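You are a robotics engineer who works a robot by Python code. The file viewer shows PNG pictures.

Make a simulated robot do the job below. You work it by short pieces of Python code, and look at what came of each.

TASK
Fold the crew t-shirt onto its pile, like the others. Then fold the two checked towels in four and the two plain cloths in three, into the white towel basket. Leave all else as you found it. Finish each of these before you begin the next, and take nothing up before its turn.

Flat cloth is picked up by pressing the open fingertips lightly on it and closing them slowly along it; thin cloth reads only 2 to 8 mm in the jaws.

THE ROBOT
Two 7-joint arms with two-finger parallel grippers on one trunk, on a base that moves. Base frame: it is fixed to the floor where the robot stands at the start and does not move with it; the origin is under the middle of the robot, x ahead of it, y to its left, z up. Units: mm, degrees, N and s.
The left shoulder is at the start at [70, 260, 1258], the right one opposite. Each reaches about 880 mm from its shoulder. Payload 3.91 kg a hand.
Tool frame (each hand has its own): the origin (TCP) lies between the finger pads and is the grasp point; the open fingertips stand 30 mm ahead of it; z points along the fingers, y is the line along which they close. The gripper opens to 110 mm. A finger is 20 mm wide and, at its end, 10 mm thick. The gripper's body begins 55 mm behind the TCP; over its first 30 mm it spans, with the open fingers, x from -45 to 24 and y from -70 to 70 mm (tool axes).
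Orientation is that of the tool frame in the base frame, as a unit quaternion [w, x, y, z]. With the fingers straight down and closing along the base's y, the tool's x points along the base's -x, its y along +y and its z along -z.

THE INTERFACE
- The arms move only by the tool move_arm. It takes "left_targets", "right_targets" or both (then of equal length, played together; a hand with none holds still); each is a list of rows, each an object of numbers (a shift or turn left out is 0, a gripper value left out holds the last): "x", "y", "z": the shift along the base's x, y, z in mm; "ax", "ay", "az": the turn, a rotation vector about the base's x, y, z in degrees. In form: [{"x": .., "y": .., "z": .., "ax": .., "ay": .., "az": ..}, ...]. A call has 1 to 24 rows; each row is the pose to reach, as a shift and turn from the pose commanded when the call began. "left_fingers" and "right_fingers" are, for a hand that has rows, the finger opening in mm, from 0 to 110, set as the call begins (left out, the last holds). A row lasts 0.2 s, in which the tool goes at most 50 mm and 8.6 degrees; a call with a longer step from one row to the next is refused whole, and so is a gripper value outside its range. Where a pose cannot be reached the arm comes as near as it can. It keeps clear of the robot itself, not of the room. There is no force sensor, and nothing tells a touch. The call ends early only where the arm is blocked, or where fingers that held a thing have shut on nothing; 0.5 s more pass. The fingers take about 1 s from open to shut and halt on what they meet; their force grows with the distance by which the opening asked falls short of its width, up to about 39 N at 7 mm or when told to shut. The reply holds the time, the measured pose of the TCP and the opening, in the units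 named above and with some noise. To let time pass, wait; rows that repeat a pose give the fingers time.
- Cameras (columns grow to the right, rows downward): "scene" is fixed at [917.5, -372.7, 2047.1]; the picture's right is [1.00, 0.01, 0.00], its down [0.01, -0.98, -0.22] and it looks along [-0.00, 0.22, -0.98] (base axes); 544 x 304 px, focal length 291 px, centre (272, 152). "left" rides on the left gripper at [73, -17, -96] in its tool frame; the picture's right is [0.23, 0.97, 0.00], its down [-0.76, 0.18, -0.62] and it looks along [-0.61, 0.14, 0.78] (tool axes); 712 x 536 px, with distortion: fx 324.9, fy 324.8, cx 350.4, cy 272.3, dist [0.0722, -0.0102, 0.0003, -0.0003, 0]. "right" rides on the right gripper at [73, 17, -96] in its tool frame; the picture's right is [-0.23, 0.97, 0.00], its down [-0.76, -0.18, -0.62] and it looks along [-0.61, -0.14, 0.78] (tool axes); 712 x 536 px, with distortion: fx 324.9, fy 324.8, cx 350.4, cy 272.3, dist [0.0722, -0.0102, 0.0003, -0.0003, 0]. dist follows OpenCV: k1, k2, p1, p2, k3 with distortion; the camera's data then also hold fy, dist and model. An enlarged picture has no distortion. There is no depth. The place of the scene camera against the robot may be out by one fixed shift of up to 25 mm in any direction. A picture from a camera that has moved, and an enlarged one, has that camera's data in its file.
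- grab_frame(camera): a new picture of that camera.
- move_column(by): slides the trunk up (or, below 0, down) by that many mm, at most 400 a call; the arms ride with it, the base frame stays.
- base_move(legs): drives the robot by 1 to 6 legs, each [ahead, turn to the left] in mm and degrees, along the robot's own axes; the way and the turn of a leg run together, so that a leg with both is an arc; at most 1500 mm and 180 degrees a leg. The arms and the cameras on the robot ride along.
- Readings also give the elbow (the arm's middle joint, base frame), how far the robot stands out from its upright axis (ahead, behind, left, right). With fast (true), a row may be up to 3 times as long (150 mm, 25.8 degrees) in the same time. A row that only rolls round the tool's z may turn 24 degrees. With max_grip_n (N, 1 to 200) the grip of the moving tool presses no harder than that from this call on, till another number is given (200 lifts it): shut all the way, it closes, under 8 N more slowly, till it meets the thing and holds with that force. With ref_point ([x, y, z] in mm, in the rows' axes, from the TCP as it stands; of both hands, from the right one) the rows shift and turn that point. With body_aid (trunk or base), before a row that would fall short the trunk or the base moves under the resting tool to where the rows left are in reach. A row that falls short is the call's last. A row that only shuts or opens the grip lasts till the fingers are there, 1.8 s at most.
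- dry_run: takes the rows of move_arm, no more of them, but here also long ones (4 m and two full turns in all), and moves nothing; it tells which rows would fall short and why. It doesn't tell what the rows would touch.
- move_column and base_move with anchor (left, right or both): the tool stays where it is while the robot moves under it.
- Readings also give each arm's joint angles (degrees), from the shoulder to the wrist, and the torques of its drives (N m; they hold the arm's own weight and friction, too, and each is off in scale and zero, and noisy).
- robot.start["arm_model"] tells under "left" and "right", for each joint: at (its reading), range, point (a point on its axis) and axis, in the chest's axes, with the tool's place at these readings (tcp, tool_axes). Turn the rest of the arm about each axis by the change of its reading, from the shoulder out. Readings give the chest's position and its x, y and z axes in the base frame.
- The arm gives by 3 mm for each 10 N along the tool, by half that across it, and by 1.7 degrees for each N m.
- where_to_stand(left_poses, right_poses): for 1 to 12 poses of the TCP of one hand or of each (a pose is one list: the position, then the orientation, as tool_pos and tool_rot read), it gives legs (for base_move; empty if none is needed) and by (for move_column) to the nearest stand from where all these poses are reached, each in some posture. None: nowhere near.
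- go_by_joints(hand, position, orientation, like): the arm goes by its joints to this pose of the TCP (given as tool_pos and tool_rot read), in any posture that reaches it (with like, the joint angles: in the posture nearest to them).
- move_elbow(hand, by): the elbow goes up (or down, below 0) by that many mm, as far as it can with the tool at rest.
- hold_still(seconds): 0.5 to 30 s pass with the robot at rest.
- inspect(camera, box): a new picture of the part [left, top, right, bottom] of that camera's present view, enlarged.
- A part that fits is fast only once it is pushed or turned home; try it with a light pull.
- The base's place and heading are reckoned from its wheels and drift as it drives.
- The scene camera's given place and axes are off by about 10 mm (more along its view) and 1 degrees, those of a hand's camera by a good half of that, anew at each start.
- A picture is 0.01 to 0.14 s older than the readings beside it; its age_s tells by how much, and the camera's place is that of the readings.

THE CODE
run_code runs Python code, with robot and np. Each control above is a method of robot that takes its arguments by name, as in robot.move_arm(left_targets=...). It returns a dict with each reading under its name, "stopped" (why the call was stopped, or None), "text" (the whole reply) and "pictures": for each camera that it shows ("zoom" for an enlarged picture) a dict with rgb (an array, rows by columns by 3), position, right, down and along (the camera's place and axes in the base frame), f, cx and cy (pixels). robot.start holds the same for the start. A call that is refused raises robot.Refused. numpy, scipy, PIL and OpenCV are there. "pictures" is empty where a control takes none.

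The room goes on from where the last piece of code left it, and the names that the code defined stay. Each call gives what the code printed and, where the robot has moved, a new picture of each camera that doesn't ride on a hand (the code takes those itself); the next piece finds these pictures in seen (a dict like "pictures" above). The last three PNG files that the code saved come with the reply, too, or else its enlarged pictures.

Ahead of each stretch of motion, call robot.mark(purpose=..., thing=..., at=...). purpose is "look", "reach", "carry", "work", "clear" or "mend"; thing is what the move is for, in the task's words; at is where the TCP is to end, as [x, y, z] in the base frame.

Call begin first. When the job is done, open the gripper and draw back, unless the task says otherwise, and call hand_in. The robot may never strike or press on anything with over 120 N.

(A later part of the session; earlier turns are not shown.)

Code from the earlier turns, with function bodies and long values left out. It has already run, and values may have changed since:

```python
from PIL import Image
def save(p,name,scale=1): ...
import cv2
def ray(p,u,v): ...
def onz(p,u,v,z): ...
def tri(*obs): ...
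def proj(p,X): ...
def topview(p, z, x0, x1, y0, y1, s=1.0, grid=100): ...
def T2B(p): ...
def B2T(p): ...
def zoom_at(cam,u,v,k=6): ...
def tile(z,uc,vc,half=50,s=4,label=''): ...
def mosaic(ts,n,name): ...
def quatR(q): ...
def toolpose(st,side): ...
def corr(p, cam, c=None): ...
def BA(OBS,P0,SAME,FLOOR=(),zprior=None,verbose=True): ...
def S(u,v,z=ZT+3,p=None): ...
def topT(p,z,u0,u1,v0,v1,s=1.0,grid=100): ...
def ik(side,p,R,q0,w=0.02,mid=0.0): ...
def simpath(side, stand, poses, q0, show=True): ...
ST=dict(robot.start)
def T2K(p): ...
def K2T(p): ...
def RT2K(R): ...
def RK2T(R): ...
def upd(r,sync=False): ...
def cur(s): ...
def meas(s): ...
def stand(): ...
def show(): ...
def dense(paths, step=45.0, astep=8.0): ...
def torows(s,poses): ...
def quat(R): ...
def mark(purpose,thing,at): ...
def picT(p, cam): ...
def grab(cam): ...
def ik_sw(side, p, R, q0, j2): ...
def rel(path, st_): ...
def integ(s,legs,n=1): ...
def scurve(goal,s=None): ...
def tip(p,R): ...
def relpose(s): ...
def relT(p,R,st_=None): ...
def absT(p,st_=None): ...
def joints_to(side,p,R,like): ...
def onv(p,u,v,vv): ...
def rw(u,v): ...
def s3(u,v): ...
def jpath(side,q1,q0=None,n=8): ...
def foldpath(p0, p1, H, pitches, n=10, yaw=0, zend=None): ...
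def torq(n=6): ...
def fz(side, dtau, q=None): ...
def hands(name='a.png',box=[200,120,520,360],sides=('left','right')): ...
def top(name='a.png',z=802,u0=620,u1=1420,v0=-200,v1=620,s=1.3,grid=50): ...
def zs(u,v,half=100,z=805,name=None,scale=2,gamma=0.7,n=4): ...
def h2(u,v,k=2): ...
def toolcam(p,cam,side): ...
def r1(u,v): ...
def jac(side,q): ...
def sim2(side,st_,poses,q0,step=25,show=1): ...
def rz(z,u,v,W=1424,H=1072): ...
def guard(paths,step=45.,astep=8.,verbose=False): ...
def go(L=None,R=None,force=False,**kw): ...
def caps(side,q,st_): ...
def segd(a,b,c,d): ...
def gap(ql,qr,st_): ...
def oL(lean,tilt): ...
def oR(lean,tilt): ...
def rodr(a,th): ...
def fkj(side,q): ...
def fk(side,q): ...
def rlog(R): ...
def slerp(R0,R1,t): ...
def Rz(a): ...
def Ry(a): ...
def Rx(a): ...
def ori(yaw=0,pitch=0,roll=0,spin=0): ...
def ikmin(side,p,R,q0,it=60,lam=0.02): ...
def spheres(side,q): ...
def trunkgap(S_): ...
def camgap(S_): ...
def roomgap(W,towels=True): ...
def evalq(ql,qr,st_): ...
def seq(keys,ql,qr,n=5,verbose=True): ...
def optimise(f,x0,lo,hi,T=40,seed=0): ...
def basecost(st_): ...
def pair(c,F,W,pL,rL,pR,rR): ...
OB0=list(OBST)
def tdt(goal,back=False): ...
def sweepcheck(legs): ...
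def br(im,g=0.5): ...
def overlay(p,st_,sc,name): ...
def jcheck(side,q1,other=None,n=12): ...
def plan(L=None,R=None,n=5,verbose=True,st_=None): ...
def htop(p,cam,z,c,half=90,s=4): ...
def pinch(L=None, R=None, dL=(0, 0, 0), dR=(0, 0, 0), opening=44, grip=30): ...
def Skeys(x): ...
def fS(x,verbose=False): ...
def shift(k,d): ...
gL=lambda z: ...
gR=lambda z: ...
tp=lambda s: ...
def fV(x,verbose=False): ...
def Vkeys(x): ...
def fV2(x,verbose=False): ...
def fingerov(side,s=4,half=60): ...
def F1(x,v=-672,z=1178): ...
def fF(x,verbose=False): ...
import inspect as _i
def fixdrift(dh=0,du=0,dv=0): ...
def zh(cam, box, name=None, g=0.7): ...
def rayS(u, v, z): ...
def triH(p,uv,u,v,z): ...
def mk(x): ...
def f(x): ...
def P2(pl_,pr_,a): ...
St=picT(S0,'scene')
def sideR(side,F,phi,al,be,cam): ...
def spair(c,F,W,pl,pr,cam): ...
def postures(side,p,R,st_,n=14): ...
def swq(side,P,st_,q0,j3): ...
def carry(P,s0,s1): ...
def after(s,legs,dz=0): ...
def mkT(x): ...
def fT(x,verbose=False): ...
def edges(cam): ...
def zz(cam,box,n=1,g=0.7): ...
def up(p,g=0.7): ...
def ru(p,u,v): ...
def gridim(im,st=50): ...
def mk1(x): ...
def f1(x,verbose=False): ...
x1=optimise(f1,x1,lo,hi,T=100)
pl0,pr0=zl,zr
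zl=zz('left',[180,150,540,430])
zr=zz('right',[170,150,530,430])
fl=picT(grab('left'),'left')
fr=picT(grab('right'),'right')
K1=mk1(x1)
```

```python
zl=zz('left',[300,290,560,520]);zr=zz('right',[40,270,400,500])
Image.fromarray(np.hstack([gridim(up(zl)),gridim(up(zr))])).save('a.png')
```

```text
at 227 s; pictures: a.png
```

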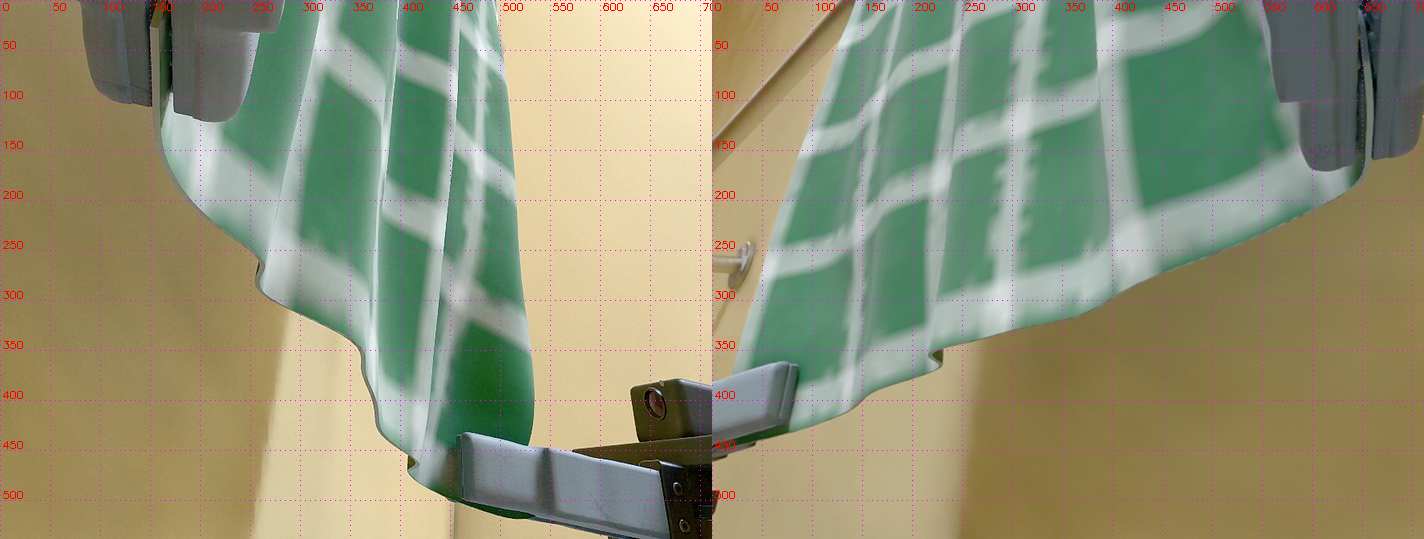

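```python
for uv in ((138,412),(222,368),(285,331),(415,290)): print('R',[np.round(onz(*ru(zr,*uv),z)) for z in (1018,1024,1030)])
for uv in ((262,290),(365,345),(378,425),(410,455),(410,478)): print('L',[np.round(onz(*ru(zl,*uv),z)) for z in (1018,1024,1030)])
def wallview(p,vv,u0,u1,z0,z1,s=2):
    W=int((u1-u0)*s);H=int((z1-z0)*s);U,Z=np.meshgrid(u0+(np.arange(W)+.5)/s,z1-(np.arange(H)+.5)/s)
    P=np.stack([U.ravel(),np.full(U.size,vv),Z.ravel()],1);uv=proj(p,P).astype('float32')
    d=(P-p['position'])@p['along'];uv[d<=0.3*np.linalg.norm(P-p['position'],axis=1)]=-10
    im=cv2.remap((255*(np.asarray(p['rgb'])/255.)**.7).astype('uint8'),uv[:,0].reshape(H,W),uv[:,1].reshape(H,W),cv2.INTER_CUBIC);im=np.ascontiguousarray(im)
    for x in range(int(np.ceil(u0/50))*50,int(u1),50): c=int((x-u0)*s);im[::6,c]=(255,0,255);cv2.putText(im,str(x),(c+2,12),0,.4,(255,0,0),1)
    for z in range(int(np.ceil(z0/50))*50,int(z1),50): r=min(H-1,int((z1-z)*s));im[r,::6]=(255,0,255);cv2.putText(im,str(z),(2,r-2),0,.4,(255,0,0),1)
    return im
Image.fromarray(np.hstack([wallview(fl,555,660,1030,980,1300,1.9),wallview(fr,555,660,1030,980,1300,1.9)])).save('a.png')
```

```text
R [array([ 794.,  540., 1018.]), array([ 765.,  551., 1024.]), array([ 736.,  562., 1030.])]
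R [array([ 838.,  541., 1018.]), array([ 814.,  553., 1024.]), array([ 789.,  564., 1030.])]
R [array([ 869.,  540., 1018.]), array([ 849.,  552., 1024.]), array([ 828.,  563., 1030.])]
R [array([ 900.,  555., 1018.]), array([ 884.,  568., 1024.]), array([ 867.,  581., 1030.])]
L [array([ 749.,  548., 1018.]), array([ 770.,  558., 1024.]), array([ 790.,  567., 1030.])]
L [array([ 776.,  538., 1018.]), array([ 800.,  546., 1024.]), array([ 824.,  554., 1030.])]
L [array([ 852.,  557., 1018.]), array([ 888.,  568., 1024.]), array([ 924.,  579., 1030.])]
L [array([ 889.,  558., 1018.]), array([ 930.,  569., 1024.]), array([ 972.,  580., 1030.])]
L [array([ 935.,  569., 1018.]), array([ 984.,  582., 1024.]), array([1032.,  595., 1030.])]
at 227 s; pictures: a.png
```

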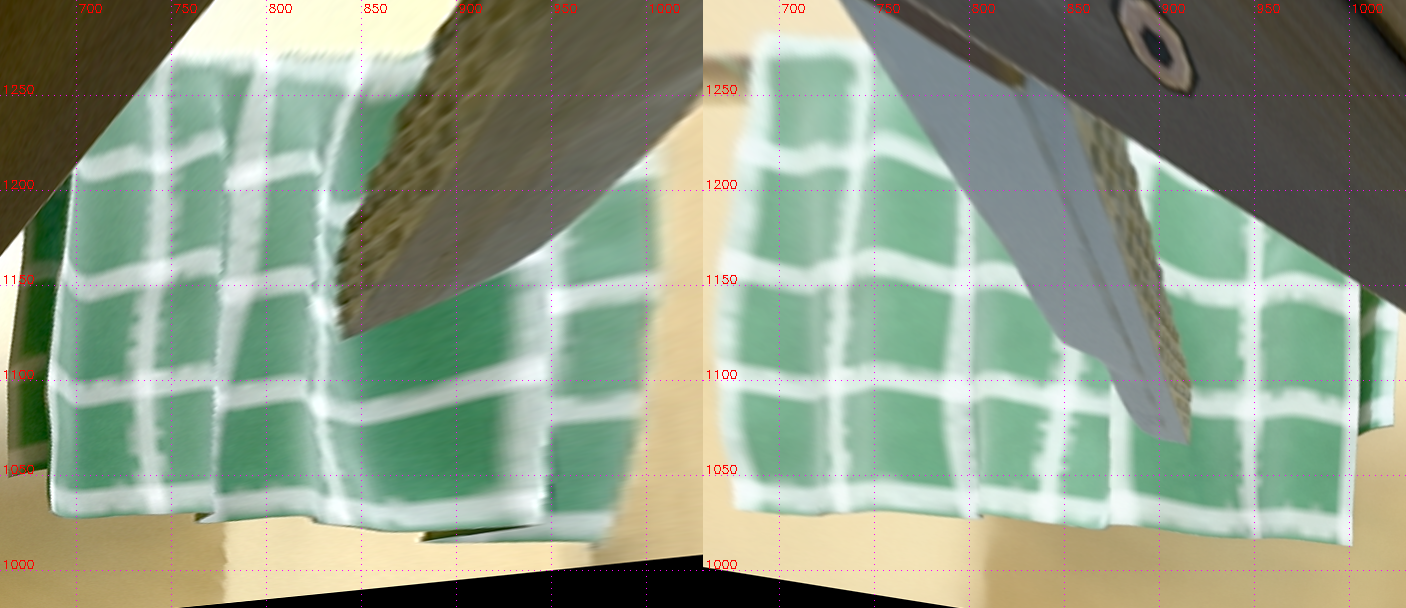

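```python
WG=288.
K1=mk1(x1);f1(x1,True)
mark('work','green checked towel',(K1[4][1][0]+K1[4][2][0])/2)
go(L=[K1[3][1],K1[4][1]],R=[K1[3][2],K1[4][2]],step=35,astep=7,max_grip_n=200)
hands('a.png',None)
```

```text
[ 513  -41   78 1422] L [ 42  16 -85  74  22   5  50] R [ 41  43 -66  52   4  48  57] {'gap': 247, 'trunk': 83, 'cam': 101, 'room': 83, 'lim': 38, 'j4': 51} err 0 jump 0
[ 513  -41   78 1422] L [ 39  26 -86  86  24   3  47] R [ 36  51 -64  57   6  51  59] {'gap': 268, 'trunk': 87, 'cam': 99, 'room': 89, 'lim': 41, 'j4': 53} err 0 jump 2
[ 513  -41   78 1422] L [ 42  16 -85  74  22   5  50] R [ 41  43 -66  52   4  48  57] {'gap': 247, 'trunk': 83, 'cam': 100, 'room': 83, 'lim': 39, 'j4': 51} err 0 jump 2
[ 513  -41   78 1422] L [ 56  27 -73 109 -28 -18 128] R [ 59  73 -66 100 -42  20  98] {'gap': 252, 'trunk': 92, 'cam': 100, 'room': 60, 'lim': 34, 'j4': 69} err 0 jump 18
[ 513  -41   78 1422] L [ 91   6 -76  77 -72  40 153] R [ 71  93 -55 121 -63  41 152] {'gap': 268, 'trunk': 75, 'cam': 75, 'room': 45, 'lim': 12, 'j4': 76} err 0 jump 13
[ 503  -61   46 1422] L [ 91   6 -76  77 -72  40 153] R [ 71  93 -55 121 -63  41 152] {'gap': 261, 'trunk': 75, 'cam': 75, 'room': 98, 'lim': 11, 'j4': 76} err 0 jump 4
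[ 503  -61   46 1422] L [ 85  14 -70  95 -71  33 163] R [ 70  98 -58 132 -54  38 157] {'gap': 274, 'trunk': 78, 'cam': 75, 'room': 77, 'lim': 9, 'j4': 80} err 0 jump 3
[ 503  -61   46 1422] L [ 65   2 -86  54 -30   1 125] R [ 53  65 -75  80 -31  19 124] {'gap': 272, 'trunk': 62, 'cam': 86, 'room': 43, 'lim': 15, 'j4': 54} err 0 jump 14
[ 503  -61   46 1422] L [ 49   7 -98  61 -37   6 120] R [ 29  62 -86  85 -18  16 115] {'gap': 272, 'trunk': 66, 'cam': 97, 'room': 30, 'lim': 28, 'j4': 59} err 0 jump 5
l pos [ 689.5  404.2 1309.1] err [ 1.4 -0.1  0.4] z-axis [ 49 -61 -62] w 1.8 q [ 91   6 -76  75 -73  40 152] elbow [ 338  452 1437]
r pos [ 979.   246.8 1309. ] err [-0.9  0.4 -1.1] z-axis [-67  31 -67] w 2.1 q [ 70  92 -54 121 -63  41 152] elbow [1154  -86 1435]
stand [ 513.   -41.2   78.5 1421.5] t 230.7
at 231 s; pictures: scene, a.png
```

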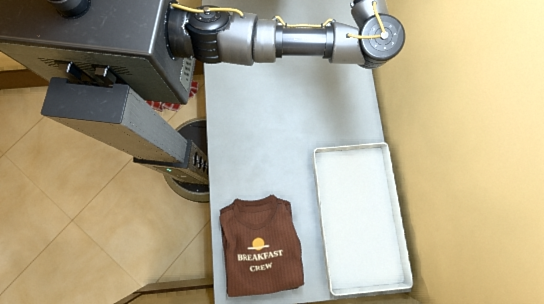

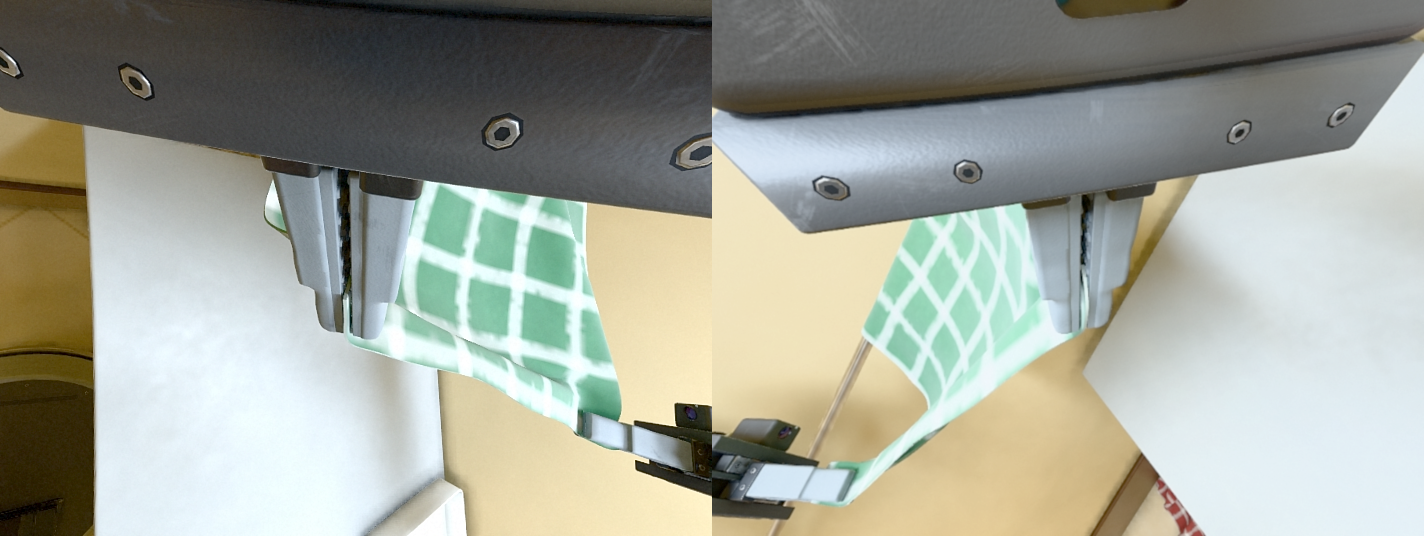

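```python
LEG=[[-23,-32.]]
g,col=sweepcheck(LEG)
assert g>40 and col<618
r=upd(robot.base_move(legs=LEG),True);show()
hands('a.png',None)
```

```text
legs [[-23, -32.0]] room gap 83 column u 600 end [502.5 -61.4  46.5]
l pos [ 884.8  226.1 1309.1] err [0. 0. 0.] z-axis [ 10 -78 -62] w 1.8 q [ 91   6 -75  75 -73  40 152] elbow [ 609  450 1437]
r pos [1051.1  -59.  1309.7] err [0. 0. 0.] z-axis [-41  62 -67] w 2.1 q [ 70  92 -54 121 -64  41 152] elbow [1027 -434 1435]
stand [ 501.   -60.3   47.  1421.6] t 233.9
at 234 s; pictures: scene, a.png
```

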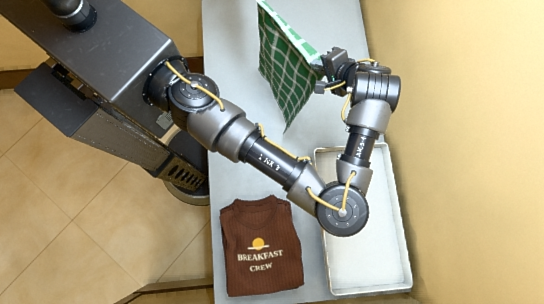

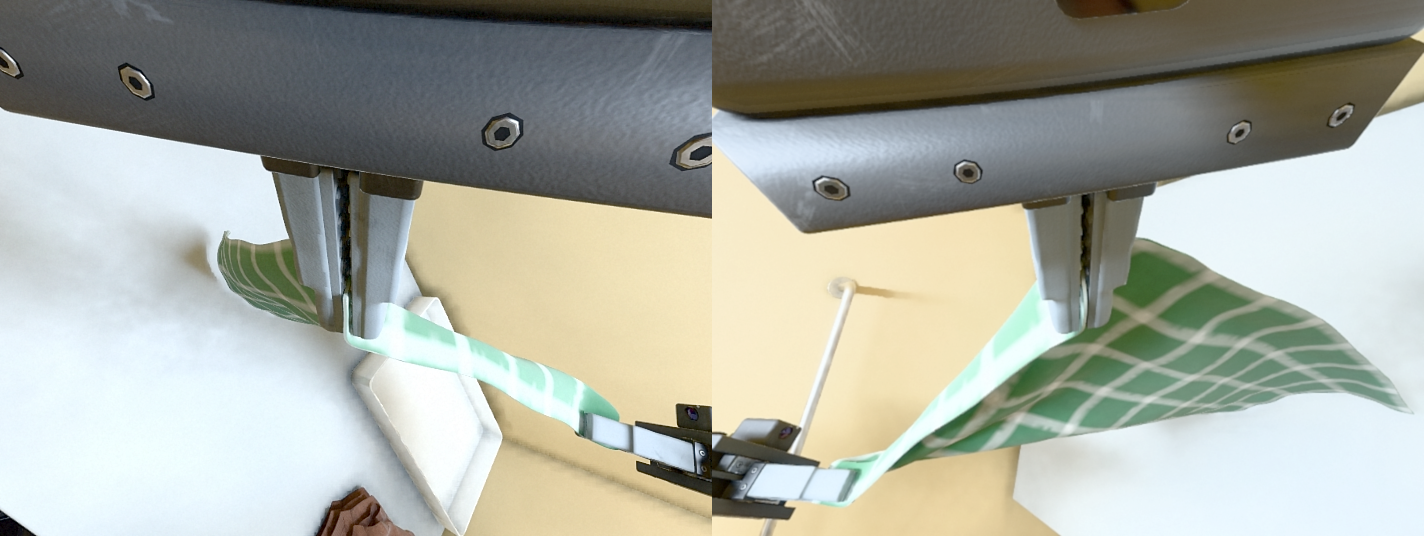

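```python
fixdrift(-0.7)
mosaic([fingerov('right',3,120)],1,'c.png')
fl=picT(grab('left'),'left');fr=picT(grab('right'),'right')
Image.fromarray(np.hstack([gridim(up(fl)),gridim(up(fr))])).save('a.png')
top('b.png',z=810,u0=700,u1=1300,v0=-250,v1=450,s=1.2)
```

```text
right mm per shown px 0.149
at 238 s; pictures: c.png, a.png, b.png
```

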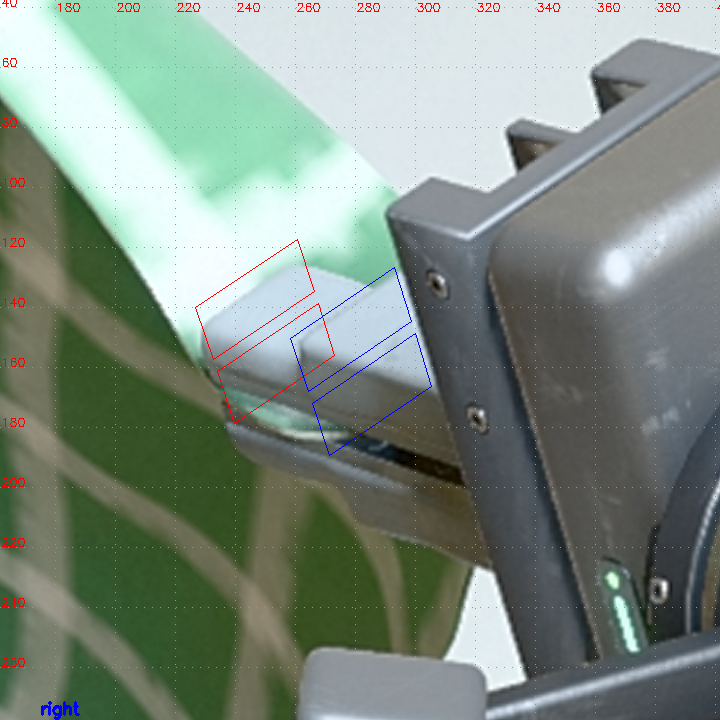

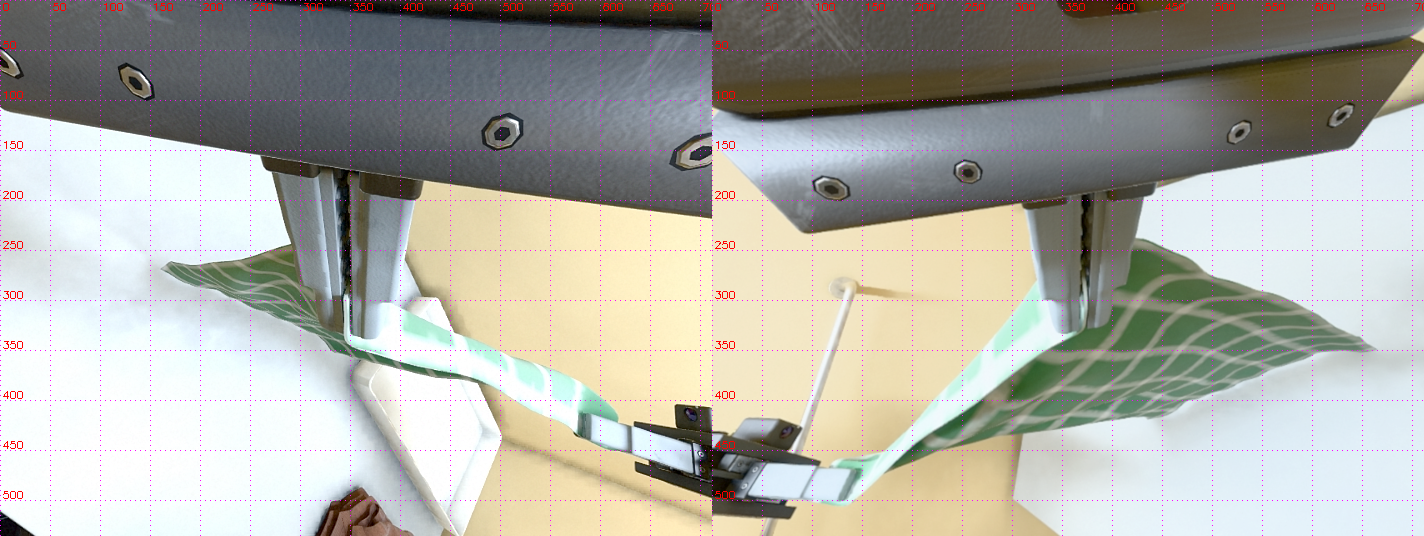

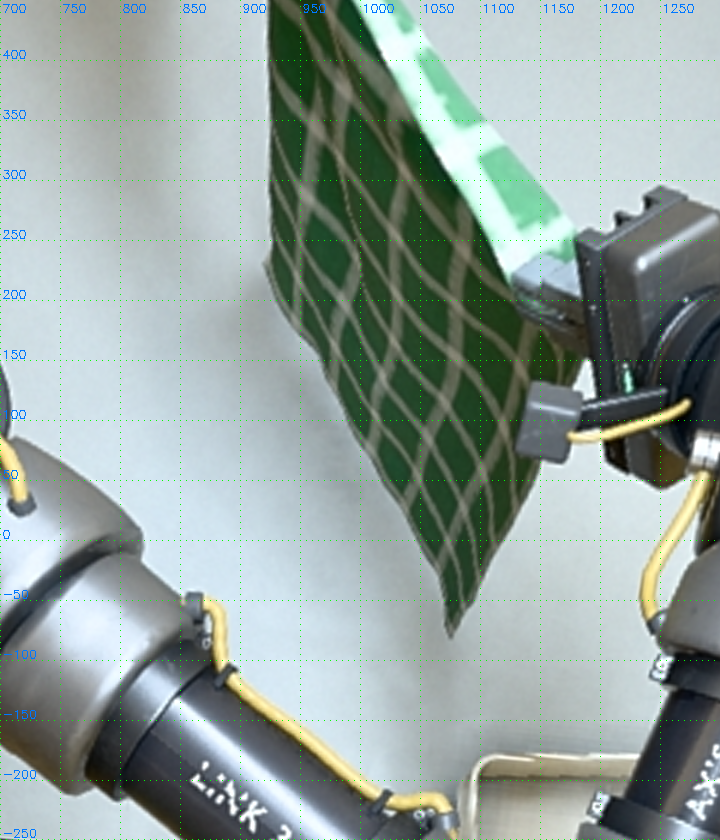

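```python
fixdrift(0,0,-2)
fl=picT(grab('left'),'left');fr=picT(grab('right'),'right')
print(tri(ru(fl,162,270),(St,*rayS(918,230,810))),tri(ru(fr,665,349),(St,*rayS(1075,-82,810))))
print(tp('left'),tp('right'),stand())
```

```text
(array([917.9, 213.1, 840.4]), [np.float64(0.821711200465373), np.float64(0.8217112004655244)]) (array([1069.7,  -93.6,  847.1]), [np.float64(0.7080120986401652), np.float64(0.7080120986401489)])
[ 890.9  196.1 1290.4] [1039.   -49.1 1289.6] [ 501.   -62.3   46.3 1421.6]
at 238 s; pictures: none, as the robot has not moved
```

```python
HG=447.;W2=185.;H2=315.
WALLS=[([1081.5,-470,835],[4,277,35]),([1384.5,-470,835],[4,277,35]),([1233,-195.5,835],[155,4,35]),([1233,-743.5,835],[155,4,35])]
GP=np.array([[x,y,z] for x in (-24,0,24) for y in (-53,-26,0,26,53) for z in (-55,-75,-100,-125)]+[[-45,y,z] for y in (-20,20) for z in (-60,-100)]+[[x,y*(1+(30-z)/110),z] for x in (-10,10) for y in (-22,22) for z in (28,10,-10,-30)],float)
def basketgap(side,P):
    p,R=P;X=p+GP@R.T;c=p+R@[73,-17 if side=='left' else 17,-96];g=1e9
    for cc,h in WALLS:
        g=min(g,np.linalg.norm(np.maximum(np.abs(X-cc)-h,0),axis=1).min(),np.linalg.norm(np.maximum(np.abs(c-cc)-h,0))-25)
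    return g
OBST=[OB0[1],([835,-540,850],[150,180,45])]
S2=stand();qL0=np.array(ST['left_joint angles']);qR0=np.array(ST['right_joint angles'])
def mkD(x):
    F1,uc,v0=x[:3];f=Rz(F1)@[1,0,0];o=np.array([uc,v0,0]);c=(-1,-1)
    return [(S2,cur('left'),cur('right')),(S2,*spair(o-f*15+[0,0,800+HG],F1,WG,x[3:6],x[6:9],c)),
       (S2,*spair(o+f*235+[0,0,1005],F1,WG,x[9:12],x[12:15],c)),(S2,*spair(o+f*15+[0,0,815],F1,WG,(90,*x[15:17]),(90,*x[17:19]),c))]
def fD(x,verbose=False,ret=False):
    K=mkD(x);c,out=seq(K,qL0,qR0,n=4,verbose=verbose)
    c+=0.05*(np.abs(x[[3,6,9,12]]-90).sum()+np.abs(x[[4,7,10,13]]-45).sum()+np.abs(x[[5,8,11,14,16,18]]).sum())+0.2*(abs(x[15]-50)+abs(x[17]-50))+0.01*np.linalg.norm(x[1:3]-[985,62])
    for ql,qr in out: c+=sum(3*max(0,-5-q[1]) for q in (ql,qr))
    for k in K[1:]: c+=max(0,40-basketgap('right',k[2]))
    return (c,out) if ret else c
loD=[0,750,-100]+[50,0,-30]*4+[42,-10]*2;hiD=[70,1100,300]+[130,70,40]*4+[65,35]*2
res={}
for F1,uc,v0 in [(35,930,60),(45,900,40),(55,880,60),(45,930,120)]:
    x0=np.array([F1,uc,v0,96,42,-15,91,42,0,88,45,26,88,45,17,50,0,50,0],float);l=list(loD);h=list(hiD);l[:3]=x0[:3]-1e-3;h[:3]=x0[:3]+1e-3
    res[F1,uc,v0]=optimise(fD,x0,l,h,T=10);fD(res[F1,uc,v0],True)
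```

```text
evals 783 cost 6.8
[ 501  -62   46 1422] L [ 91   6 -75  76 -73  40 153] R [ 70  92 -54 121 -63  41 152] {'gap': 272, 'trunk': 74, 'cam': 75, 'room': 127, 'lim': 10, 'j4': 75} err 0 jump 0
[ 501  -62   46 1422] L [ 82  13 -70  98 -70  27 164] R [ 67  98 -60 130 -55  35 148] {'gap': 273, 'trunk': 78, 'cam': 76, 'room': 65, 'lim': 8, 'j4': 82} err 0 jump 6
[ 501  -62   46 1422] L [ 68   1 -91  61 -34 -14 129] R [ 47  68 -78  89 -12   7 127] {'gap': 270, 'trunk': 59, 'cam': 92, 'room': 53, 'lim': 16, 'j4': 60} err 0 jump 14
[ 501  -62   46 1422] L [ 50   4 -98  56 -37   8 122] R [ 40  59 -93  78 -28  20 114] {'gap': 270, 'trunk': 59, 'cam': 97, 'room': 89, 'lim': 26, 'j4': 56} err 0 jump 7
evals 760 cost 20.3
[ 501  -62   46 1422] L [ 91   6 -75  76 -73  40 153] R [ 70  92 -54 121 -63  41 152] {'gap': 272, 'trunk': 74, 'cam': 75, 'room': 127, 'lim': 10, 'j4': 75} err 0 jump 0
[ 501  -62   46 1422] L [ 50  22 -57 108 -52  34 163] R [ 67  94 -58 128 -63  40 139] {'gap': 271, 'trunk': 84, 'cam': 75, 'room': 23, 'lim': 8, 'j4': 86} err 0 jump 11
[ 501  -62   46 1422] L [ 54  15 -73  77 -37 -10 128] R [ 51  62 -71  88 -37   5 117] {'gap': 271, 'trunk': 85, 'cam': 90, 'room': 34, 'lim': 18, 'j4': 76} err 0 jump 13
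[ 501  -62   46 1422] L [ 37  14 -85  78 -34 -15 122] R [ 34  58 -83  77 -34  20 101] {'gap': 272, 'trunk': 78, 'cam': 100, 'room': 87, 'lim': 37, 'j4': 77} err 0 jump 5
evals 732 cost 37.6
[ 501  -62   46 1422] L [ 91   6 -75  76 -73  40 153] R [ 70  92 -54 121 -63  41 152] {'gap': 272, 'trunk': 74, 'cam': 75, 'room': 127, 'lim': 10, 'j4': 75} err 0 jump 0
[ 501  -62   46 1422] L [ 36  30 -53 121 -38  24 156] R [ 70  83 -55 124 -73  40 120] {'gap': 266, 'trunk': 90, 'cam': 75, 'room': 9, 'lim': 8, 'j4': 93} err 0 jump 17
[ 501  -62   46 1422] L [ 54  22 -69  83 -49  -8 137] R [ 51  53 -67  83 -41   7 104] {'gap': 271, 'trunk': 100, 'cam': 92, 'room': 35, 'lim': 19, 'j4': 83} err 0 jump 13
[ 501  -62   46 1422] L [ 28  21 -81  89 -26 -26 123] R [ 37  51 -79  69 -45  24  90] {'gap': 272, 'trunk': 93, 'cam': 100, 'room': 70, 'lim': 35, 'j4': 68} err 0 jump 7
evals 783 cost 6.3
[ 501  -62   46 1422] L [ 91   6 -75  76 -73  40 153] R [ 70  92 -54 121 -63  41 152] {'gap': 272, 'trunk': 74, 'cam': 75, 'room': 127, 'lim': 10, 'j4': 75} err 0 jump 0
[ 501  -62   46 1422] L [ 81  18 -69  97 -72  31 163] R [ 70  78 -56 117 -70  36 141] {'gap': 271, 'trunk': 80, 'cam': 76, 'room': 51, 'lim': 8, 'j4': 81} err 0 jump 5
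[ 501  -62   46 1422] L [ 70   7 -88  60 -43  -9 136] R [ 48  52 -65  78 -29   4 114] {'gap': 269, 'trunk': 74, 'cam': 92, 'room': 37, 'lim': 15, 'j4': 60} err 0 jump 14
[ 501  -62   46 1422] L [ 47  14 -94  67 -31   0 126] R [ 42  47 -82  61 -43  27  99] {'gap': 270, 'trunk': 78, 'cam': 97, 'room': 53, 'lim': 33, 'j4': 61} err 0 jump 7
at 238 s; pictures: none, as the robot has not moved
```

```python
U0,VB=1195.,-338.
def mkB(x,F1,o):
    s3=np.array(x[:4]);s4=after(s3,[(x[4],x[5])],x[6])
    f=Rz(F1)@[1,0,0];n=Rz(F1)@[0,1,0];F2=F1-90;c=np.array([o[0],o[1],0])+f*118-n*143
    P0=pair(c+[0,0,860],F2,W2,*x[7:11]);P1=pair(c+[0,0,800],F2,W2,*x[7:11])
    Hh=pair((x[11],x[12],1215),x[13],W2,*x[14:18])
    K=[(s3,*P0),(s3,*P1),(s3,*pair(c+n*100+[0,0,1050],(F2+x[13])/2,W2,*((x[7:11]+x[14:18])/2))),(s3,*Hh),(s4,*(carry(P,s3,s4) for P in Hh)),
       (s4,*pair((U0,VB,806+H2),0,W2,*x[18:22])),(s4,*pair((U0+165,VB,806+150),0,W2,*x[22:26])),(s4,*pair((U0+25,VB,822),0,W2,*x[26:30]))]
    return K
def fB(x,verbose=False):
    K=mkB(x,*ARG)
    ql=swq('left',K[0][1],K[0][0],[60,15,-100,70,-20,-20,10],x[30]);qr=swq('right',K[0][2],K[0][0],[40,15,-80,70,-20,-60,10],x[31])
    c,out=seq(K,ql,qr,n=3,verbose=verbose)
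    c+=basecost(K[0][0])+basecost(K[-1][0])+0.03*abs(x[4])+0.2*abs(x[5])+0.03*abs(x[6])+max(0,K[-1][0][3]-1425)+0.3*(abs(x[7])+abs(x[9]))+0.1*(abs(x[8])+abs(x[10]))+0.03*np.abs(x[[15,17,19,21,23,25,27,29]]).sum()+0.25*(abs(x[26]-48)+abs(x[28]-48))
    for ql,qr in out: c+=sum(3*max(0,-5-q[1]) for q in (ql,qr))
    g=[min(basketgap('left',k[1]),basketgap('right',k[2])) for k in K]
    c+=3*sum(max(0,12-a) for a in g)
    if verbose: print('basket gaps',np.round(g))
    return c
loB=[450,-300,-60,1150, -100,-50,-250, -5,-28,-5,-28, 900,-330,-70]+[0,-30]*2+[0,-30]*6+[-135,-135]
hiB=[640,100,30,1425, 200,30,100, 5,28,5,28, 1250,150,10]+[70,30]*2+[70,30]*6+[0,0]
resB={}
for ARG in [(45,(900,40)),(35,(930,60))]:
    x0=np.array([590,-80,-15,1330,0,0,0, 0,0,0,0, 1130,-200,-15, 40,0,40,0, 45,0,45,0, 50,0,50,0, 45,0,45,0, -100,-70],float)
    resB[ARG]=optimise(fB,x0,loB,hiB,T=70);print(np.round(resB[ARG]).astype(int).tolist());fB(resB[ARG],True)
```

```text
evals 2665 cost 28.3
[593, -69, -13, 1399, 21, -5, -103, 1, 3, 2, 28, 1107, 35, 10, 0, -7, 68, 26, 29, -24, 66, 10, 41, -7, 59, 0, 34, -6, 43, 0, -128, -75]
[ 593  -69  -13 1399] L [  78   29 -125   86  -49  -10   26] R [ 17  -2 -52  88 -33 -68  29] {'gap': 151, 'trunk': 33, 'cam': 54, 'room': 91, 'lim': 20, 'j4': 85} err 0 jump 0
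[ 593  -69  -13 1399] L [  71   25 -127   75  -43   -9   21] R [ 19  -1 -61  77 -22 -57  26] {'gap': 151, 'trunk': 37, 'cam': 58, 'room': 91, 'lim': 20, 'j4': 74} err 0 jump 4
[ 593  -69  -13 1399] L [ 101   57 -120  131  -68   -8   66] R [ 26  -5 -70 116 -30 -95  10] {'gap': 153, 'trunk': 28, 'cam': 12, 'room': 98, 'lim': 13, 'j4': 93} err 0 jump 22
[ 593  -69  -13 1399] L [ 121   52 -110  126  -76   17   98] R [ 35   0 -39 118 -51 -60 -17] {'gap': 157, 'trunk': 42, 'cam': 19, 'room': 125, 'lim': 8, 'j4': 118} err 0 jump 15
[ 614  -75  -19 1296] L [ 121   52 -110  126  -76   17   98] R [ 35   0 -39 118 -51 -60 -18] {'gap': 162, 'trunk': 51, 'cam': 52, 'room': 46, 'lim': 8, 'j4': 118} err 0 jump 0
[ 614  -75  -19 1296] L [ 110   14 -105  106  -61  -18  104] R [ 42  26 -19 112 -64 -46  -7] {'gap': 162, 'trunk': 74, 'cam': 57, 'room': 68, 'lim': 15, 'j4': 105} err 0 jump 13
[ 614  -75  -19 1296] L [  91   -2 -122   59  -50  -23   80] R [ 48   9 -36  61 -17 -36 -51] {'gap': 113, 'trunk': 59, 'cam': 67, 'room': 40, 'lim': 21, 'j4': 59} err 0 jump 21
[ 614  -75  -19 1296] L [  79   -5 -123   70  -54  -34   94] R [ 31  16 -34  77 -27 -49 -45] {'gap': 102, 'trunk': 52, 'cam': 70, 'room': 40, 'lim': 18, 'j4': 64} err 0 jump 7
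basket gaps [111.  96. 274. 327. 218. 236.  76.  13.]
evals 2692 cost 42.3
[606, -142, 3, 1425, -21, -11, -65, 4, 20, 1, 28, 1232, 52, -4, 23, 3, 57, 28, 27, -12, 62, -2, 43, -23, 58, 3, 7, -24, 43, 0, -135, -104]
[ 606 -142    3 1425] L [  76    7 -134   71  -43  -20   12] R [ 21   4 -67  87 -11 -69  48] {'gap': 93, 'trunk': 57, 'cam': 62, 'room': 121, 'lim': 12, 'j4': 70} err 0 jump 0
[ 606 -142    3 1425] L [  68    3 -136   57  -37  -17    8] R [ 23   3 -73  75  -5 -59  48] {'gap': 93, 'trunk': 52, 'cam': 66, 'room': 97, 'lim': 10, 'j4': 57} err 0 jump 5
[ 606 -142    3 1425] L [ 100   38 -127  118  -57  -24   44] R [  34   -5  -78  108  -14 -103   29] {'gap': 103, 'trunk': 35, 'cam': 14, 'room': 136, 'lim': 12, 'j4': 83} err 0 jump 26
[ 606 -142    3 1425] L [ 113   30 -117   96  -64   -3   58] R [ 44   3 -46 105 -30 -75 -12] {'gap': 130, 'trunk': 46, 'cam': 12, 'room': 149, 'lim': 17, 'j4': 95} err 0 jump 14
[ 585 -141   -8 1360] L [ 113   30 -117   96  -64   -3   58] R [ 44   3 -45 105 -30 -75 -12] {'gap': 150, 'trunk': 58, 'cam': 33, 'room': 126, 'lim': 20, 'j4': 95} err 0 jump 0
[ 585 -141   -8 1360] L [ 105    2 -108   90  -63  -13   93] R [ 31  24 -23 118 -42 -72 -21] {'gap': 125, 'trunk': 66, 'cam': 30, 'room': 65, 'lim': 20, 'j4': 90} err 0 jump 14
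[ 585 -141   -8 1360] L [  80    1 -124   51  -17  -15   55] R [ 45  16 -45  59 -11 -32 -41] {'gap': 134, 'trunk': 63, 'cam': 55, 'room': 40, 'lim': 23, 'j4': 50} err 0 jump 24
[ 585 -141   -8 1360] L [  70   -4 -120   39  -32   13   62] R [ 30  21 -47  73 -11 -44 -38] {'gap': 150, 'trunk': 51, 'cam': 74, 'room': 54, 'lim': 19, 'j4': 38} err 0 jump 12
basket gaps [111.  97. 270. 348. 261. 243.  76.  13.]
at 238 s; pictures: none, as the robot has not moved
```

```python
def fDB(x,verbose=False):
    global ARG
    ARG=(x[0],(x[1],x[2]))
    return fD(x[:19],verbose)+fB(x[19:],verbose)
best=None
for xb,seed in ((resB[(45,(900,40))],0),(np.array([560,10,-28,1360,70,0,-100, 0,0,0,10, 1130,-120,-15, 40,0,40,0, 45,0,45,0, 50,0,50,0, 40,-6,45,0, -110,-70],float),1)):
    x0=np.r_[res[45,900,40],xb];x0[:3]=[43,915,60]
    xx=optimise(fDB,x0,loD+loB,hiD+hiB,T=130,seed=seed);c=fDB(xx,True);print(np.round(xx).astype(int).tolist())
    if best is None or c<best[0]: best=(c,xx)
```

```text
evals 3388 cost 37.8
[ 501  -62   46 1422] L [ 91   6 -75  76 -73  40 153] R [ 70  92 -54 121 -63  41 152] {'gap': 272, 'trunk': 74, 'cam': 75, 'room': 127, 'lim': 10, 'j4': 75} err 0 jump 0
[ 501  -62   46 1422] L [ 53  16 -58  96 -54  39 162] R [ 68  91 -56 121 -70  41 133] {'gap': 271, 'trunk': 81, 'cam': 75, 'room': 35, 'lim': 10, 'j4': 82} err 0 jump 9
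[ 501  -62   46 1422] L [ 65   3 -83  53 -42   8 131] R [ 51  61 -69  80 -37  10 116] {'gap': 271, 'trunk': 63, 'cam': 82, 'room': 41, 'lim': 19, 'j4': 52} err 0 jump 14
[ 501  -62   46 1422] L [ 44   7 -92  68 -35  -8 127] R [ 42  52 -87  62 -47  29  96] {'gap': 271, 'trunk': 64, 'cam': 97, 'room': 86, 'lim': 28, 'j4': 60} err 0 jump 8
[ 601  -74  -13 1403] L [  78   25 -126   80  -51  -12   24] R [ 19  -4 -53  83 -28 -66  26] {'gap': 135, 'trunk': 27, 'cam': 54, 'room': 102, 'lim': 19, 'j4': 79} err 0 jump 0
[ 601  -74  -13 1403] L [  71   21 -127   69  -45  -11   20] R [ 21  -3 -60  71 -19 -55  24] {'gap': 135, 'trunk': 29, 'cam': 58, 'room': 97, 'lim': 19, 'j4': 68} err 0 jump 4
[ 601  -74  -13 1403] L [ 100   54 -118  124  -70   -7   62] R [ 31  -5 -72 111 -25 -91  10] {'gap': 140, 'trunk': 32, 'cam': 17, 'room': 107, 'lim': 13, 'j4': 88} err 0 jump 23
[ 601  -74  -13 1403] L [ 118   49 -107  127  -76   17  101] R [ 37   6 -42 123 -51 -60 -10] {'gap': 157, 'trunk': 49, 'cam': 22, 'room': 137, 'lim': 8, 'j4': 118} err 0 jump 14
[ 610  -77  -19 1285] L [ 118   49 -107  127  -76   17  101] R [ 37   6 -42 123 -51 -60 -10] {'gap': 162, 'trunk': 64, 'cam': 53, 'room': 42, 'lim': 8, 'j4': 123} err 0 jump 0
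[ 610  -77  -19 1285] L [ 112   11 -104  102  -66  -13  105] R [ 46  31 -24 109 -59 -35  -6] {'gap': 163, 'trunk': 80, 'cam': 63, 'room': 42, 'lim': 12, 'j4': 101} err 0 jump 12
[ 610  -77  -19 1285] L [  92    2 -122   66  -44  -29   78] R [ 48  10 -40  62 -14 -32 -49] {'gap': 129, 'trunk': 68, 'cam': 76, 'room': 40, 'lim': 22, 'j4': 62} err 0 jump 20
[ 610  -77  -19 1285] L [  79   -5 -120   69  -57  -33   93] R [ 34  17 -36  77 -30 -48 -40] {'gap': 99, 'trunk': 52, 'cam': 70, 'room': 39, 'lim': 18, 'j4': 68} err 0 jump 7
basket gaps [ 94.  74. 261. 323. 205. 233.  74.  13.]
[43, 938, 39, 112, 12, -30, 88, 47, -1, 90, 43, 7, 93, 53, 29, 51, -2, 53, -7, 601, -74, -13, 1403, 9, -5, -117, 1, 8, 3, 28, 1103, 5, 8, 0, -7, 68, 27, 28, -19, 66, 16, 45, -11, 64, 1, 33, -4, 43, 1, -128, -67]
evals 3232 cost 52.9
[ 501  -62   46 1422] L [ 91   6 -75  76 -73  40 153] R [ 70  92 -54 121 -63  41 152] {'gap': 272, 'trunk': 74, 'cam': 75, 'room': 127, 'lim': 10, 'j4': 75} err 0 jump 0
[ 501  -62   46 1422] L [ 80  13 -79  78 -66  55 122] R [ 65  97 -63 131 -48  40 162] {'gap': 273, 'trunk': 79, 'cam': 68, 'room': 55, 'lim': 9, 'j4': 78} err 0 jump 8
[ 501  -62   46 1422] L [ 64  -2 -87  45 -28   9 109] R [ 43  71 -83  91   1  12 145] {'gap': 271, 'trunk': 53, 'cam': 81, 'room': 46, 'lim': 16, 'j4': 45} err 0 jump 14
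[ 501  -62   46 1422] L [ 52  -1 -99  41 -43  21 109] R [ 28  63 -96  94   4   1 122] {'gap': 272, 'trunk': 49, 'cam': 98, 'room': 91, 'lim': 21, 'j4': 40} err 0 jump 6
[ 549   -3  -20 1425] L [  77   17 -131   70  -44   -5   13] R [ 19  -2 -58  81 -19 -64  34] {'gap': 139, 'trunk': 33, 'cam': 59, 'room': 136, 'lim': 15, 'j4': 69} err 0 jump 0
[ 549   -3  -20 1425] L [  69   13 -133   56  -39   -2    9] R [ 20  -3 -63  68 -12 -53  32] {'gap': 139, 'trunk': 29, 'cam': 63, 'room': 97, 'lim': 14, 'j4': 56} err 0 jump 5
[ 549   -3  -20 1425] L [  97   63 -125  125  -46  -21   40] R [ 35  -2 -77 108 -18 -88  14] {'gap': 146, 'trunk': 42, 'cam': 23, 'room': 118, 'lim': 19, 'j4': 85} err 0 jump 31
[ 549   -3  -20 1425] L [ 115   61 -118  135  -58  -31   83] R [ 60  12 -72 100 -19 -37 -10] {'gap': 156, 'trunk': 55, 'cam': 36, 'room': 122, 'lim': 8, 'j4': 100} err 0 jump 20
[ 607  -28  -27 1190] L [ 115   61 -118  135  -58  -31   83] R [ 60  12 -72 100 -19 -37 -10] {'gap': 165, 'trunk': 81, 'cam': 77, 'room': 53, 'lim': 8, 'j4': 100} err 0 jump 0
[ 607  -28  -27 1190] L [ 124   18 -106  103  -63   -3  108] R [ 84  33 -61  81 -55   7   4] {'gap': 165, 'trunk': 92, 'cam': 89, 'room': 40, 'lim': 14, 'j4': 80} err 0 jump 17
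[ 607  -28  -27 1190] L [ 104   11 -123   78  -49  -25   88] R [ 70  10 -72  52 -15 -14 -20] {'gap': 142, 'trunk': 80, 'cam': 98, 'room': 40, 'lim': 23, 'j4': 52} err 0 jump 16
[ 607  -28  -27 1190] L [  92   -2 -122   82  -68  -32  113] R [ 64  19 -71  74 -42 -37  -3] {'gap': 88, 'trunk': 59, 'cam': 79, 'room': 67, 'lim': 15, 'j4': 62} err 0 jump 10
basket gaps [144. 124. 277. 325.  85. 241.  72.  12.]
[25, 915, 81, 82, 17, -27, 97, 40, -9, 75, 49, 20, 99, 32, 31, 49, 0, 51, 10, 549, -3, -20, 1425, 63, -8, -235, 2, 7, 0, 28, 1155, 36, 2, 36, -20, 69, 30, 27, -25, 57, 30, 45, -15, 70, 4, 39, -5, 43, -2, -132, -77]
at 238 s; pictures: none, as the robot has not moved
```

```python
xDB=best[1].copy()
def mkD(x):
    F1,uc,v0=x[:3];f=Rz(F1)@[1,0,0];o=np.array([uc,v0,0]);c=(-1,-1)
    return [(S2,cur('left'),cur('right')),(S2,*spair(o-f*45+[0,0,835+HG],F1,WG,x[3:6],x[6:9],c)),
       (S2,*spair(o+f*232+[0,0,1005],F1,WG,x[9:12],x[12:15],c)),(S2,*spair(o+f*15+[0,0,815],F1,WG,(90,*x[15:17]),(90,*x[17:19]),c))]
x0=xDB.copy();x0[:3]=[40,960,65];x0[3:15]=[96,42,-15,91,42,0,88,45,15,88,45,15]
l=np.array(loD+loB,float);h=np.array(hiD+hiB,float);l[3:6]=[80,30,-22];h[3:6]=[105,55,10]
xDB=optimise(fDB,x0,l,h,T=100);print(np.round(xDB).astype(int).tolist());fDB(xDB,True)
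```

```text
evals 2554 cost 44.8
[36, 954, 60, 89, 36, -22, 96, 51, 1, 86, 46, 19, 89, 54, 13, 50, 6, 55, -1, 601, -62, -13, 1403, 3, -9, -129, 1, 14, 5, 28, 1117, -27, 4, 0, -11, 69, 27, 36, -12, 63, 0, 46, -15, 57, -4, 39, -4, 43, 2, -135, -64]
[ 501  -62   46 1422] L [ 91   6 -75  76 -73  40 153] R [ 70  92 -54 121 -63  41 152] {'gap': 272, 'trunk': 74, 'cam': 75, 'room': 127, 'lim': 10, 'j4': 75} err 0 jump 0
[ 501  -62   46 1422] L [ 79  13 -65 101 -67  29 164] R [ 73  92 -50 128 -75  42 153] {'gap': 272, 'trunk': 78, 'cam': 73, 'room': 53, 'lim': 8, 'j4': 82} err 0 jump 7
[ 501  -62   46 1422] L [ 65  -2 -85  46 -34   5 123] R [ 57  57 -70  67 -51  17 111] {'gap': 271, 'trunk': 53, 'cam': 87, 'room': 43, 'lim': 14, 'j4': 45} err 0 jump 21
[ 501  -62   46 1422] L [ 46   5 -93  60 -31  -2 120] R [ 31  58 -75  74 -37  17 106] {'gap': 272, 'trunk': 58, 'cam': 100, 'room': 92, 'lim': 24, 'j4': 54} err 0 jump 8
[ 601  -62  -13 1403] L [  80   18 -131   77  -49  -13   22] R [ 21  -3 -60  84 -17 -69  29] {'gap': 119, 'trunk': 32, 'cam': 53, 'room': 105, 'lim': 15, 'j4': 76} err 0 jump 0
[ 601  -62  -13 1403] L [  72   14 -133   65  -43  -11   18] R [ 22  -3 -66  72 -10 -58  29] {'gap': 119, 'trunk': 31, 'cam': 57, 'room': 97, 'lim': 13, 'j4': 64} err 0 jump 4
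[ 601  -62  -13 1403] L [ 103   49 -123  118  -66   -4   54] R [ 37  -5 -79 109 -15 -94  14] {'gap': 129, 'trunk': 37, 'cam': 15, 'room': 116, 'lim': 17, 'j4': 87} err 0 jump 22
[ 601  -62  -13 1403] L [ 118   44 -109  121  -69   17   96] R [ 41  14 -46 126 -46 -60  -5] {'gap': 157, 'trunk': 55, 'cam': 20, 'room': 154, 'lim': 14, 'j4': 118} err 0 jump 16
[ 604  -63  -22 1274] L [ 118   44 -109  121  -69   17   96] R [ 41  14 -46 126 -46 -60  -5] {'gap': 163, 'trunk': 82, 'cam': 53, 'room': 50, 'lim': 14, 'j4': 121} err 0 jump 0
[ 604  -63  -22 1274] L [ 117    5 -111  102  -72  -14  114] R [ 58  27 -40 109 -64 -55   9] {'gap': 127, 'trunk': 67, 'cam': 57, 'room': 56, 'lim': 12, 'j4': 101} err 0 jump 13
[ 604  -63  -22 1274] L [  95    7 -127   72  -39  -30   81] R [ 61   8 -58  53 -19 -34 -31] {'gap': 120, 'trunk': 73, 'cam': 61, 'room': 41, 'lim': 19, 'j4': 52} err 0 jump 24
[ 604  -63  -22 1274] L [  81   -5 -124   72  -60  -38  101] R [ 46  20 -55  72 -32 -38 -24] {'gap': 99, 'trunk': 52, 'cam': 77, 'room': 66, 'lim': 18, 'j4': 61} err 0 jump 8
basket gaps [105.  87. 266. 321. 195. 240.  76.  13.]
at 238 s; pictures: none, as the robot has not moved
```

```python
KD=mkD(xDB[:19]);F1=xDB[0];f_=Rz(F1)@[1,0,0];n_=Rz(F1)@[0,1,0]
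mark('work','green checked towel',(KD[2][1][0]+KD[2][2][0])/2)
go(L=[KD[1][1],KD[2][1]],R=[KD[1][2],KD[2][2]],step=22,astep=6)
top('b.png',z=803,u0=750,u1=1350,v0=-200,v1=450,s=1.4)
hands('a.png',None)
```

```text
left q min [ 65.  -2. -86.  46. -72.   4. 124.] max [ 88.  13. -65. 101. -33.  37. 164.] end [ 65.  -2. -86.  46. -33.   5. 124.] elbow [ 573.  386. 1267.] [ 630.  478. 1417.]
right q min [ 57.  57. -70.  67. -75.  16. 111.] max [ 73.  92. -50. 128. -51.  42. 153.] end [ 57.  57. -70.  67. -51.  17. 111.] elbow [1021. -444. 1307.] [1093. -257. 1438.]
GUARD ['left elbow v 386..478']
Traceback (most recent call last):
  File "code140", line 3, in <module>
    go(L=[KD[1][1],KD[2][1]],R=[KD[1][2],KD[2][2]],step=22,astep=6)
    ~~^^^^^^^^^^^^^^^^^^^^^^^^^^^^^^^^^^^^^^^^^^^^^^^^^^^^^^^^^^^^^
  File "code62", line 24, in go
    if not force and not kw.get('dry'): raise RuntimeError('guard')
                                        ^^^^^^^^^^^^^^^^^^^^^^^^^^^
RuntimeError: guard
at 238 s; pictures: none, as the robot has not moved
```

```python
src=_i.getsource(guard).replace('>470','>VMAX').replace('<-620','<VMIN');VMAX=520;VMIN=-620;exec(src)
go(L=[KD[1][1],KD[2][1]],R=[KD[1][2],KD[2][2]],step=22,astep=6)
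top('b.png',z=803,u0=750,u1=1350,v0=-200,v1=450,s=1.4)
hands('a.png',None)
```

```text
l pos [1039.2  320.9 1024. ] err [ 1.5 -0.7 -0.6] z-axis [ 68 -33 -65] w 2.1 q [ 65  -2 -86  45 -34   6 123] elbow [ 631  383 1267]
r pos [1229.4   61.9 1026.9] err [-0.5  2.5 -1.5] z-axis [-14  61 -78] w 2.1 q [ 57  57 -69  67 -52  18 111] elbow [1094 -256 1306]
stand [ 501.   -62.3   46.4 1420.9] t 242.9
at 244 s; pictures: scene, b.png, a.png
```

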